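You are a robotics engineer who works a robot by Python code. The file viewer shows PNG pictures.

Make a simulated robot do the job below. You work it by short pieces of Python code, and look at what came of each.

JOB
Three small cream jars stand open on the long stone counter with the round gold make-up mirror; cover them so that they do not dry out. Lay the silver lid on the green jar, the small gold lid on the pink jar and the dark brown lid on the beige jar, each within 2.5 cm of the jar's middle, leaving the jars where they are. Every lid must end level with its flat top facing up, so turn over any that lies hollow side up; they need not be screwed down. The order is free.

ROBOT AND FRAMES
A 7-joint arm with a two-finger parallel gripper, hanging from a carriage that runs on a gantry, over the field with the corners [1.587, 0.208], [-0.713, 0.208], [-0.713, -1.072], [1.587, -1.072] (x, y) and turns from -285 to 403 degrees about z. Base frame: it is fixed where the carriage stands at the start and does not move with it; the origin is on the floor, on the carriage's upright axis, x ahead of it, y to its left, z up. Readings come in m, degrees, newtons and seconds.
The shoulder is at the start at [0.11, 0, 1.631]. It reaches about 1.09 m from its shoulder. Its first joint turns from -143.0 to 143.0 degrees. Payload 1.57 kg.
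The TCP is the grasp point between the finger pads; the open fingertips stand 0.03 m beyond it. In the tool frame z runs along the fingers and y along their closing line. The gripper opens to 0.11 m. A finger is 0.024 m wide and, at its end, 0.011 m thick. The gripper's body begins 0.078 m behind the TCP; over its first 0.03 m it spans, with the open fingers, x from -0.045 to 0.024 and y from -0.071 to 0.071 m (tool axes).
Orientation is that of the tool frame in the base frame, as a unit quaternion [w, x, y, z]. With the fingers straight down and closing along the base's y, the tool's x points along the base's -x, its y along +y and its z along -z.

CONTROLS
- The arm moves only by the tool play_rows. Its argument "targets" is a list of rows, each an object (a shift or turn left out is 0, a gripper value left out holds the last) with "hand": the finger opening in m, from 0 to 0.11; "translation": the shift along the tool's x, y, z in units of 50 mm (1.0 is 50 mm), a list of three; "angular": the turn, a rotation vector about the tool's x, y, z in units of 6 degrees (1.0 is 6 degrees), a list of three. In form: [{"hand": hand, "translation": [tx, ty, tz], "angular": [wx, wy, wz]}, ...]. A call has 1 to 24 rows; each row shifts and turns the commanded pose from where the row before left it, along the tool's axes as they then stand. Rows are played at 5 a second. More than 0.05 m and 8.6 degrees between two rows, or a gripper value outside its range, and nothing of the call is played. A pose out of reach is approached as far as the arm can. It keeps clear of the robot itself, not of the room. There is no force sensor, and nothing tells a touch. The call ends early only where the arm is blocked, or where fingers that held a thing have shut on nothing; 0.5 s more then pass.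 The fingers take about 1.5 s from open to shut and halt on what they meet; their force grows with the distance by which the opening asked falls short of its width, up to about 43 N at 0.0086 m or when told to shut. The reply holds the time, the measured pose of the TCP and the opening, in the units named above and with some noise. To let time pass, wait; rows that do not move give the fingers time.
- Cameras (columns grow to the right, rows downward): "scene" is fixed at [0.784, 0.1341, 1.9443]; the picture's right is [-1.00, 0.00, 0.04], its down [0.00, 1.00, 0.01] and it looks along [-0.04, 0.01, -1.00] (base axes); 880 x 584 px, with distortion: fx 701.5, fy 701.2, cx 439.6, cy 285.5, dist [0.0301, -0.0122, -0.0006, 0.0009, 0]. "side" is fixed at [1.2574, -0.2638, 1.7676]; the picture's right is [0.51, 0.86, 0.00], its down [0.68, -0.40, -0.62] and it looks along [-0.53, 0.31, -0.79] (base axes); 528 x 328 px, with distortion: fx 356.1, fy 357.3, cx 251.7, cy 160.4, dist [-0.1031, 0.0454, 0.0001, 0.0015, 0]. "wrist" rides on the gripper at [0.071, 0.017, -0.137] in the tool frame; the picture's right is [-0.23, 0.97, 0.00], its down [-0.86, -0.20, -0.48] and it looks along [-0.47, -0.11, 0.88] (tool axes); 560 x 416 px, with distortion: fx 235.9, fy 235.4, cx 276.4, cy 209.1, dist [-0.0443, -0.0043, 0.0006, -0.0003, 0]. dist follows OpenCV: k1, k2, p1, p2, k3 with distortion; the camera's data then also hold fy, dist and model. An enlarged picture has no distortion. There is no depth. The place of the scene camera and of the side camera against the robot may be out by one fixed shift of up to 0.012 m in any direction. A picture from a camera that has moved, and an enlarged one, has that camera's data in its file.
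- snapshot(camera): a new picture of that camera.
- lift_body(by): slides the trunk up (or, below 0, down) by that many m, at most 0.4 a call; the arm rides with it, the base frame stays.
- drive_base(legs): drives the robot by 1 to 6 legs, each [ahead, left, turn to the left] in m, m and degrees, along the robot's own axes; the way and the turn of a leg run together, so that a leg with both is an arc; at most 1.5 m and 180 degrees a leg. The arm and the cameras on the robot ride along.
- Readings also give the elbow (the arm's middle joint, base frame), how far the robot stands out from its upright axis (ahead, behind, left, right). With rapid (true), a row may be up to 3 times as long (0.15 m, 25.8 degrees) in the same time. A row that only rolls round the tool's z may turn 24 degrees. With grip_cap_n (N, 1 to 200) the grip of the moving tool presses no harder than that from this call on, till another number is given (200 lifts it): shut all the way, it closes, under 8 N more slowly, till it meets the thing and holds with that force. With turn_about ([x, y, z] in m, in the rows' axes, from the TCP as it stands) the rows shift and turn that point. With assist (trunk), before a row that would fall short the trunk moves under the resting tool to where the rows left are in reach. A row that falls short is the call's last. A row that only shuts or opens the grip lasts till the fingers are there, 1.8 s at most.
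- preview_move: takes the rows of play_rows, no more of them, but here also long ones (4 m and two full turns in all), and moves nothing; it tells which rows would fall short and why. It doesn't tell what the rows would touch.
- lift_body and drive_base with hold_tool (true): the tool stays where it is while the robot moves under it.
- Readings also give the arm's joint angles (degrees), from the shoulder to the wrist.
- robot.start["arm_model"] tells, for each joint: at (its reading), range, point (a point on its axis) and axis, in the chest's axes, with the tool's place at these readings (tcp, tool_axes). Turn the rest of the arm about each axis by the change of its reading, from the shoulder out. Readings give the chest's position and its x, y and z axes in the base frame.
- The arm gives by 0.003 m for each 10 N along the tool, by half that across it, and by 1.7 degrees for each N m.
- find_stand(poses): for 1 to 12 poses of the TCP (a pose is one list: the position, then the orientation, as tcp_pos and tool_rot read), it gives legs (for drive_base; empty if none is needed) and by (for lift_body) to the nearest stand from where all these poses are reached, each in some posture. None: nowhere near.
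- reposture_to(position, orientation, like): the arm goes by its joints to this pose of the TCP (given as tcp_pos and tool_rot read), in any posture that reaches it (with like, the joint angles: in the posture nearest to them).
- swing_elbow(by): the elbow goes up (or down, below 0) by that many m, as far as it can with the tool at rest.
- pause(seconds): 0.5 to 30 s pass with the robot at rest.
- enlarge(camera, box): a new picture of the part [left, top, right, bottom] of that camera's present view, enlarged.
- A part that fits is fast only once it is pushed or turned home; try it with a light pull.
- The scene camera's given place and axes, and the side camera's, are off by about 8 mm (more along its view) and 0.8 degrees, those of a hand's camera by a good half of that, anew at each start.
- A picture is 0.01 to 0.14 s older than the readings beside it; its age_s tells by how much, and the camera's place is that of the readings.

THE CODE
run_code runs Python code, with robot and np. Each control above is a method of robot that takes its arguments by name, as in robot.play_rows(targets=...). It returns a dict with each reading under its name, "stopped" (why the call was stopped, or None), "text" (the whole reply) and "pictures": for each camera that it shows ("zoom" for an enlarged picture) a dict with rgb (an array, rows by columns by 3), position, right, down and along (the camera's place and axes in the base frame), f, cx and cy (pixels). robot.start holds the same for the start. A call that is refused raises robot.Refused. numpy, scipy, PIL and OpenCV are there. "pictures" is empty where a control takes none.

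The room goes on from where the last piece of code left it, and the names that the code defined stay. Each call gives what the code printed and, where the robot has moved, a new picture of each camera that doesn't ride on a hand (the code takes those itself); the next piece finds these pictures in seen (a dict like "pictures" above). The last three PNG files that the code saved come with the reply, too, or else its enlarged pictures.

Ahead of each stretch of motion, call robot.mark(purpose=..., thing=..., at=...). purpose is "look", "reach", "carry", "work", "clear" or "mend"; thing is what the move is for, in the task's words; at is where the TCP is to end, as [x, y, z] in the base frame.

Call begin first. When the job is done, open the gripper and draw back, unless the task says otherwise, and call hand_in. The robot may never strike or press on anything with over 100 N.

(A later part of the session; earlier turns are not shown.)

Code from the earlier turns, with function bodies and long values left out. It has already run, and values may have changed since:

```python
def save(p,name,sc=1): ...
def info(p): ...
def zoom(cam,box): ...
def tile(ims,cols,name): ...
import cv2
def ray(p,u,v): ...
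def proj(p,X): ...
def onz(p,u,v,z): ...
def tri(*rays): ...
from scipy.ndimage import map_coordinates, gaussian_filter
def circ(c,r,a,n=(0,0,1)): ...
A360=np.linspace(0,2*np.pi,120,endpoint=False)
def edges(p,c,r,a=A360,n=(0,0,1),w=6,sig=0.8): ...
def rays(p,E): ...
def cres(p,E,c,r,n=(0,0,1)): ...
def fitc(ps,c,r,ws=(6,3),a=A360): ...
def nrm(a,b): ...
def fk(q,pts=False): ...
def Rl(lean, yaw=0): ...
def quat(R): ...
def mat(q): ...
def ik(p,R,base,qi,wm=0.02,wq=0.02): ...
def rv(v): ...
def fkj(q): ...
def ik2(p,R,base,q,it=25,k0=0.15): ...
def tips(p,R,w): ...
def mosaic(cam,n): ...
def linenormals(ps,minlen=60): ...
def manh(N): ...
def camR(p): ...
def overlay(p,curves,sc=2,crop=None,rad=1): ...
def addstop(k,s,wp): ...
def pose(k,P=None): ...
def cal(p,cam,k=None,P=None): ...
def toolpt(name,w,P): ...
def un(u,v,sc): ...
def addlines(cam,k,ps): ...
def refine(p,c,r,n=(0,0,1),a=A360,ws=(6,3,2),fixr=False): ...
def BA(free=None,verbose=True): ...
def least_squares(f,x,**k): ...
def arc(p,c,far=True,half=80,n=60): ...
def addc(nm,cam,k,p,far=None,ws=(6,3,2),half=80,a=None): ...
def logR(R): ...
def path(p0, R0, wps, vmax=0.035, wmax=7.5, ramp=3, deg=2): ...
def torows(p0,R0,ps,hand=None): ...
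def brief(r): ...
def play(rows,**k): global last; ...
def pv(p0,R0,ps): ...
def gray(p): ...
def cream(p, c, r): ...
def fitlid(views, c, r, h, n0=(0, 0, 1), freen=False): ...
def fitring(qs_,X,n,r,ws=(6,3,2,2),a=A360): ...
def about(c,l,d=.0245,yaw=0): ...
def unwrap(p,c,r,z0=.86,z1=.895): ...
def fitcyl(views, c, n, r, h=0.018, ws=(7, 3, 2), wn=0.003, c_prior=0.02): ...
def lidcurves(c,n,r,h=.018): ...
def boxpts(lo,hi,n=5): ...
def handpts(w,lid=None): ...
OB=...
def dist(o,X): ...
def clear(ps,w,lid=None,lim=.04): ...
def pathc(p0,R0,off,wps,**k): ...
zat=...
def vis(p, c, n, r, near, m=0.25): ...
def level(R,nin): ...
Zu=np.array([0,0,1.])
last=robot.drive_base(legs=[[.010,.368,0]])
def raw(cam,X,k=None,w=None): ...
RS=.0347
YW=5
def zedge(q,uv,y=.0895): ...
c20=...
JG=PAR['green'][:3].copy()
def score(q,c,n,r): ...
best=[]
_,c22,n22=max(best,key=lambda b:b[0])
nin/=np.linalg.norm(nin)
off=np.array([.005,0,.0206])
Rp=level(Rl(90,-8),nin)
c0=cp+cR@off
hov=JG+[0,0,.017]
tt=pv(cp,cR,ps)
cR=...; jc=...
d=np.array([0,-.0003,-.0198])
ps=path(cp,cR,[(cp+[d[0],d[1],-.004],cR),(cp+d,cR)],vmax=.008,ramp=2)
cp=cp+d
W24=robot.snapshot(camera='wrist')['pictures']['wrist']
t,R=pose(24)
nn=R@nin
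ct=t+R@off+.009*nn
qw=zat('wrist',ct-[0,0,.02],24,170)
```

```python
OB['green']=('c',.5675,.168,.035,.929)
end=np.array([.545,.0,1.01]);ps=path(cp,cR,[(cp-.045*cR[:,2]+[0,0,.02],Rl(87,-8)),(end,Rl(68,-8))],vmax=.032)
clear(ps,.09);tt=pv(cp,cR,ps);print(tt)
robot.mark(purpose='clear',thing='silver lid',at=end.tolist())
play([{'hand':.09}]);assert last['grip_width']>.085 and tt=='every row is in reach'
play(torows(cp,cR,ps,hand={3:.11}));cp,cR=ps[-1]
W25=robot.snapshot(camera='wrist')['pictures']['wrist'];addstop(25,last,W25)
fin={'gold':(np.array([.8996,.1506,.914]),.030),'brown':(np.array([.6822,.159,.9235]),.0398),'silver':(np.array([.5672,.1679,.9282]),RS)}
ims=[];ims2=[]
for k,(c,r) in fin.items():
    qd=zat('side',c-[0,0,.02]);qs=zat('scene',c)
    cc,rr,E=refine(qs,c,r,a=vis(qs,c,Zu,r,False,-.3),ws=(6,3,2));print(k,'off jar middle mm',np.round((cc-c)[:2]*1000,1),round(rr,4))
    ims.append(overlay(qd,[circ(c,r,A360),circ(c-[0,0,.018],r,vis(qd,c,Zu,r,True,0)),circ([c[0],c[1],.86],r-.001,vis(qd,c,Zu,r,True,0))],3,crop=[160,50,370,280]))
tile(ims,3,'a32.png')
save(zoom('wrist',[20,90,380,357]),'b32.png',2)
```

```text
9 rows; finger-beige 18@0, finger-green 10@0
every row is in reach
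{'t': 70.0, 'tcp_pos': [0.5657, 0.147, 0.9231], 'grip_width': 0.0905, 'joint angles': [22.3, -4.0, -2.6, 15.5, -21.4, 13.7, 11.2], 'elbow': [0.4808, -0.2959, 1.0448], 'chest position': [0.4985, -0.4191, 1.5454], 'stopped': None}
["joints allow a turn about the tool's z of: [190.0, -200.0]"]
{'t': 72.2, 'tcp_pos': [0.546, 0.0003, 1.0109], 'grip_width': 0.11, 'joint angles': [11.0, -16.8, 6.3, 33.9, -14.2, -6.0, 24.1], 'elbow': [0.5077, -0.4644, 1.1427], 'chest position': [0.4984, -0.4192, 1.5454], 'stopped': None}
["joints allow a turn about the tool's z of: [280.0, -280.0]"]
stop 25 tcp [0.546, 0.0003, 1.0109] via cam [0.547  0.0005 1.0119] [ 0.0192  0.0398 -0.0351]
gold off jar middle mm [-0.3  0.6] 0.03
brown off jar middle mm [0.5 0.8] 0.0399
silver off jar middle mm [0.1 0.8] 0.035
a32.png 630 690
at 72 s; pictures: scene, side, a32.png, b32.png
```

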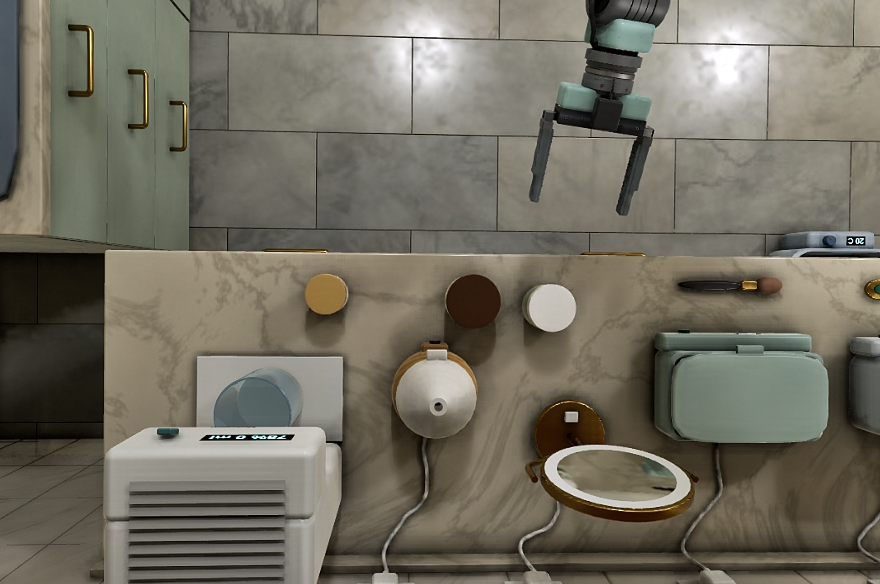

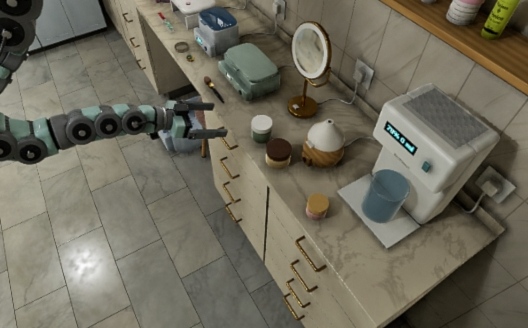

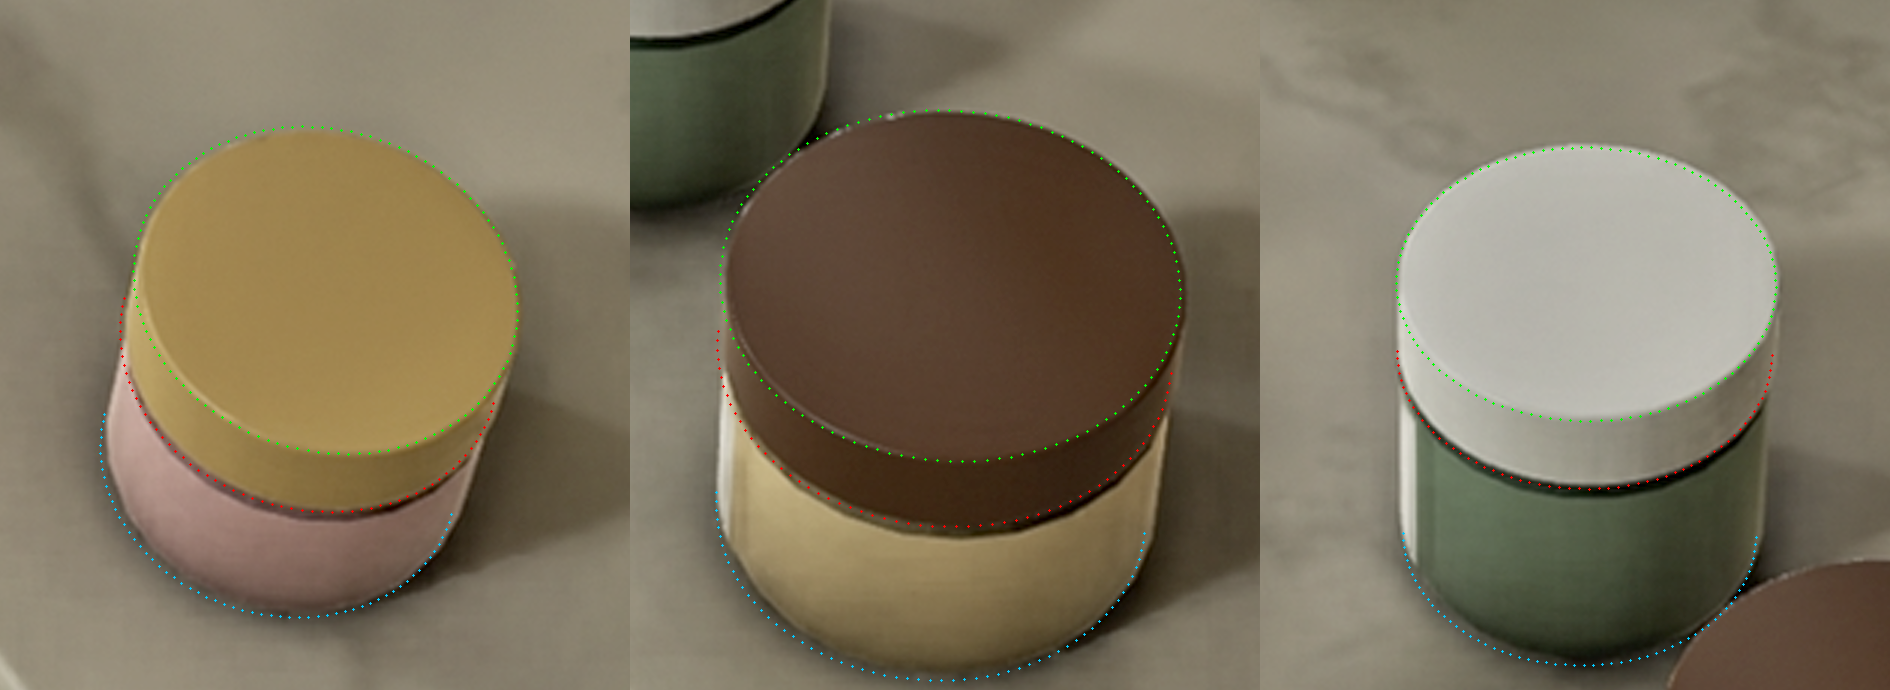

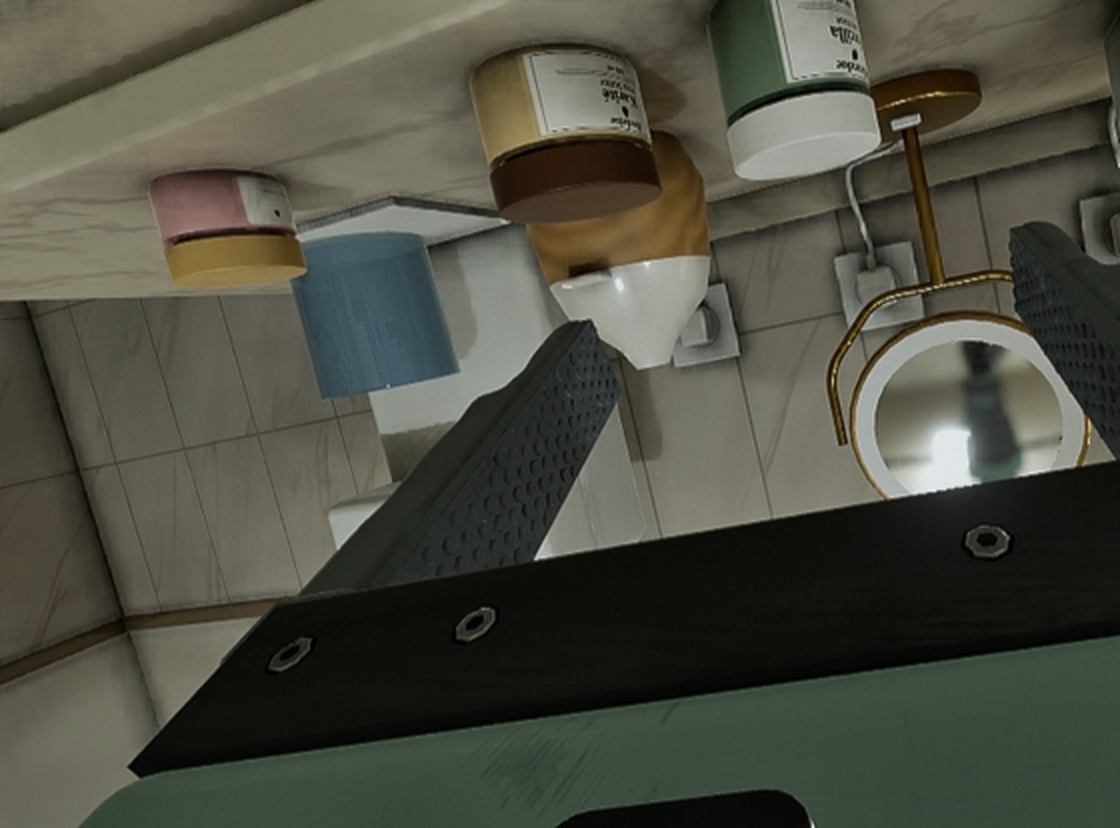

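Request:
hand_in()

```text
Handed in.
```

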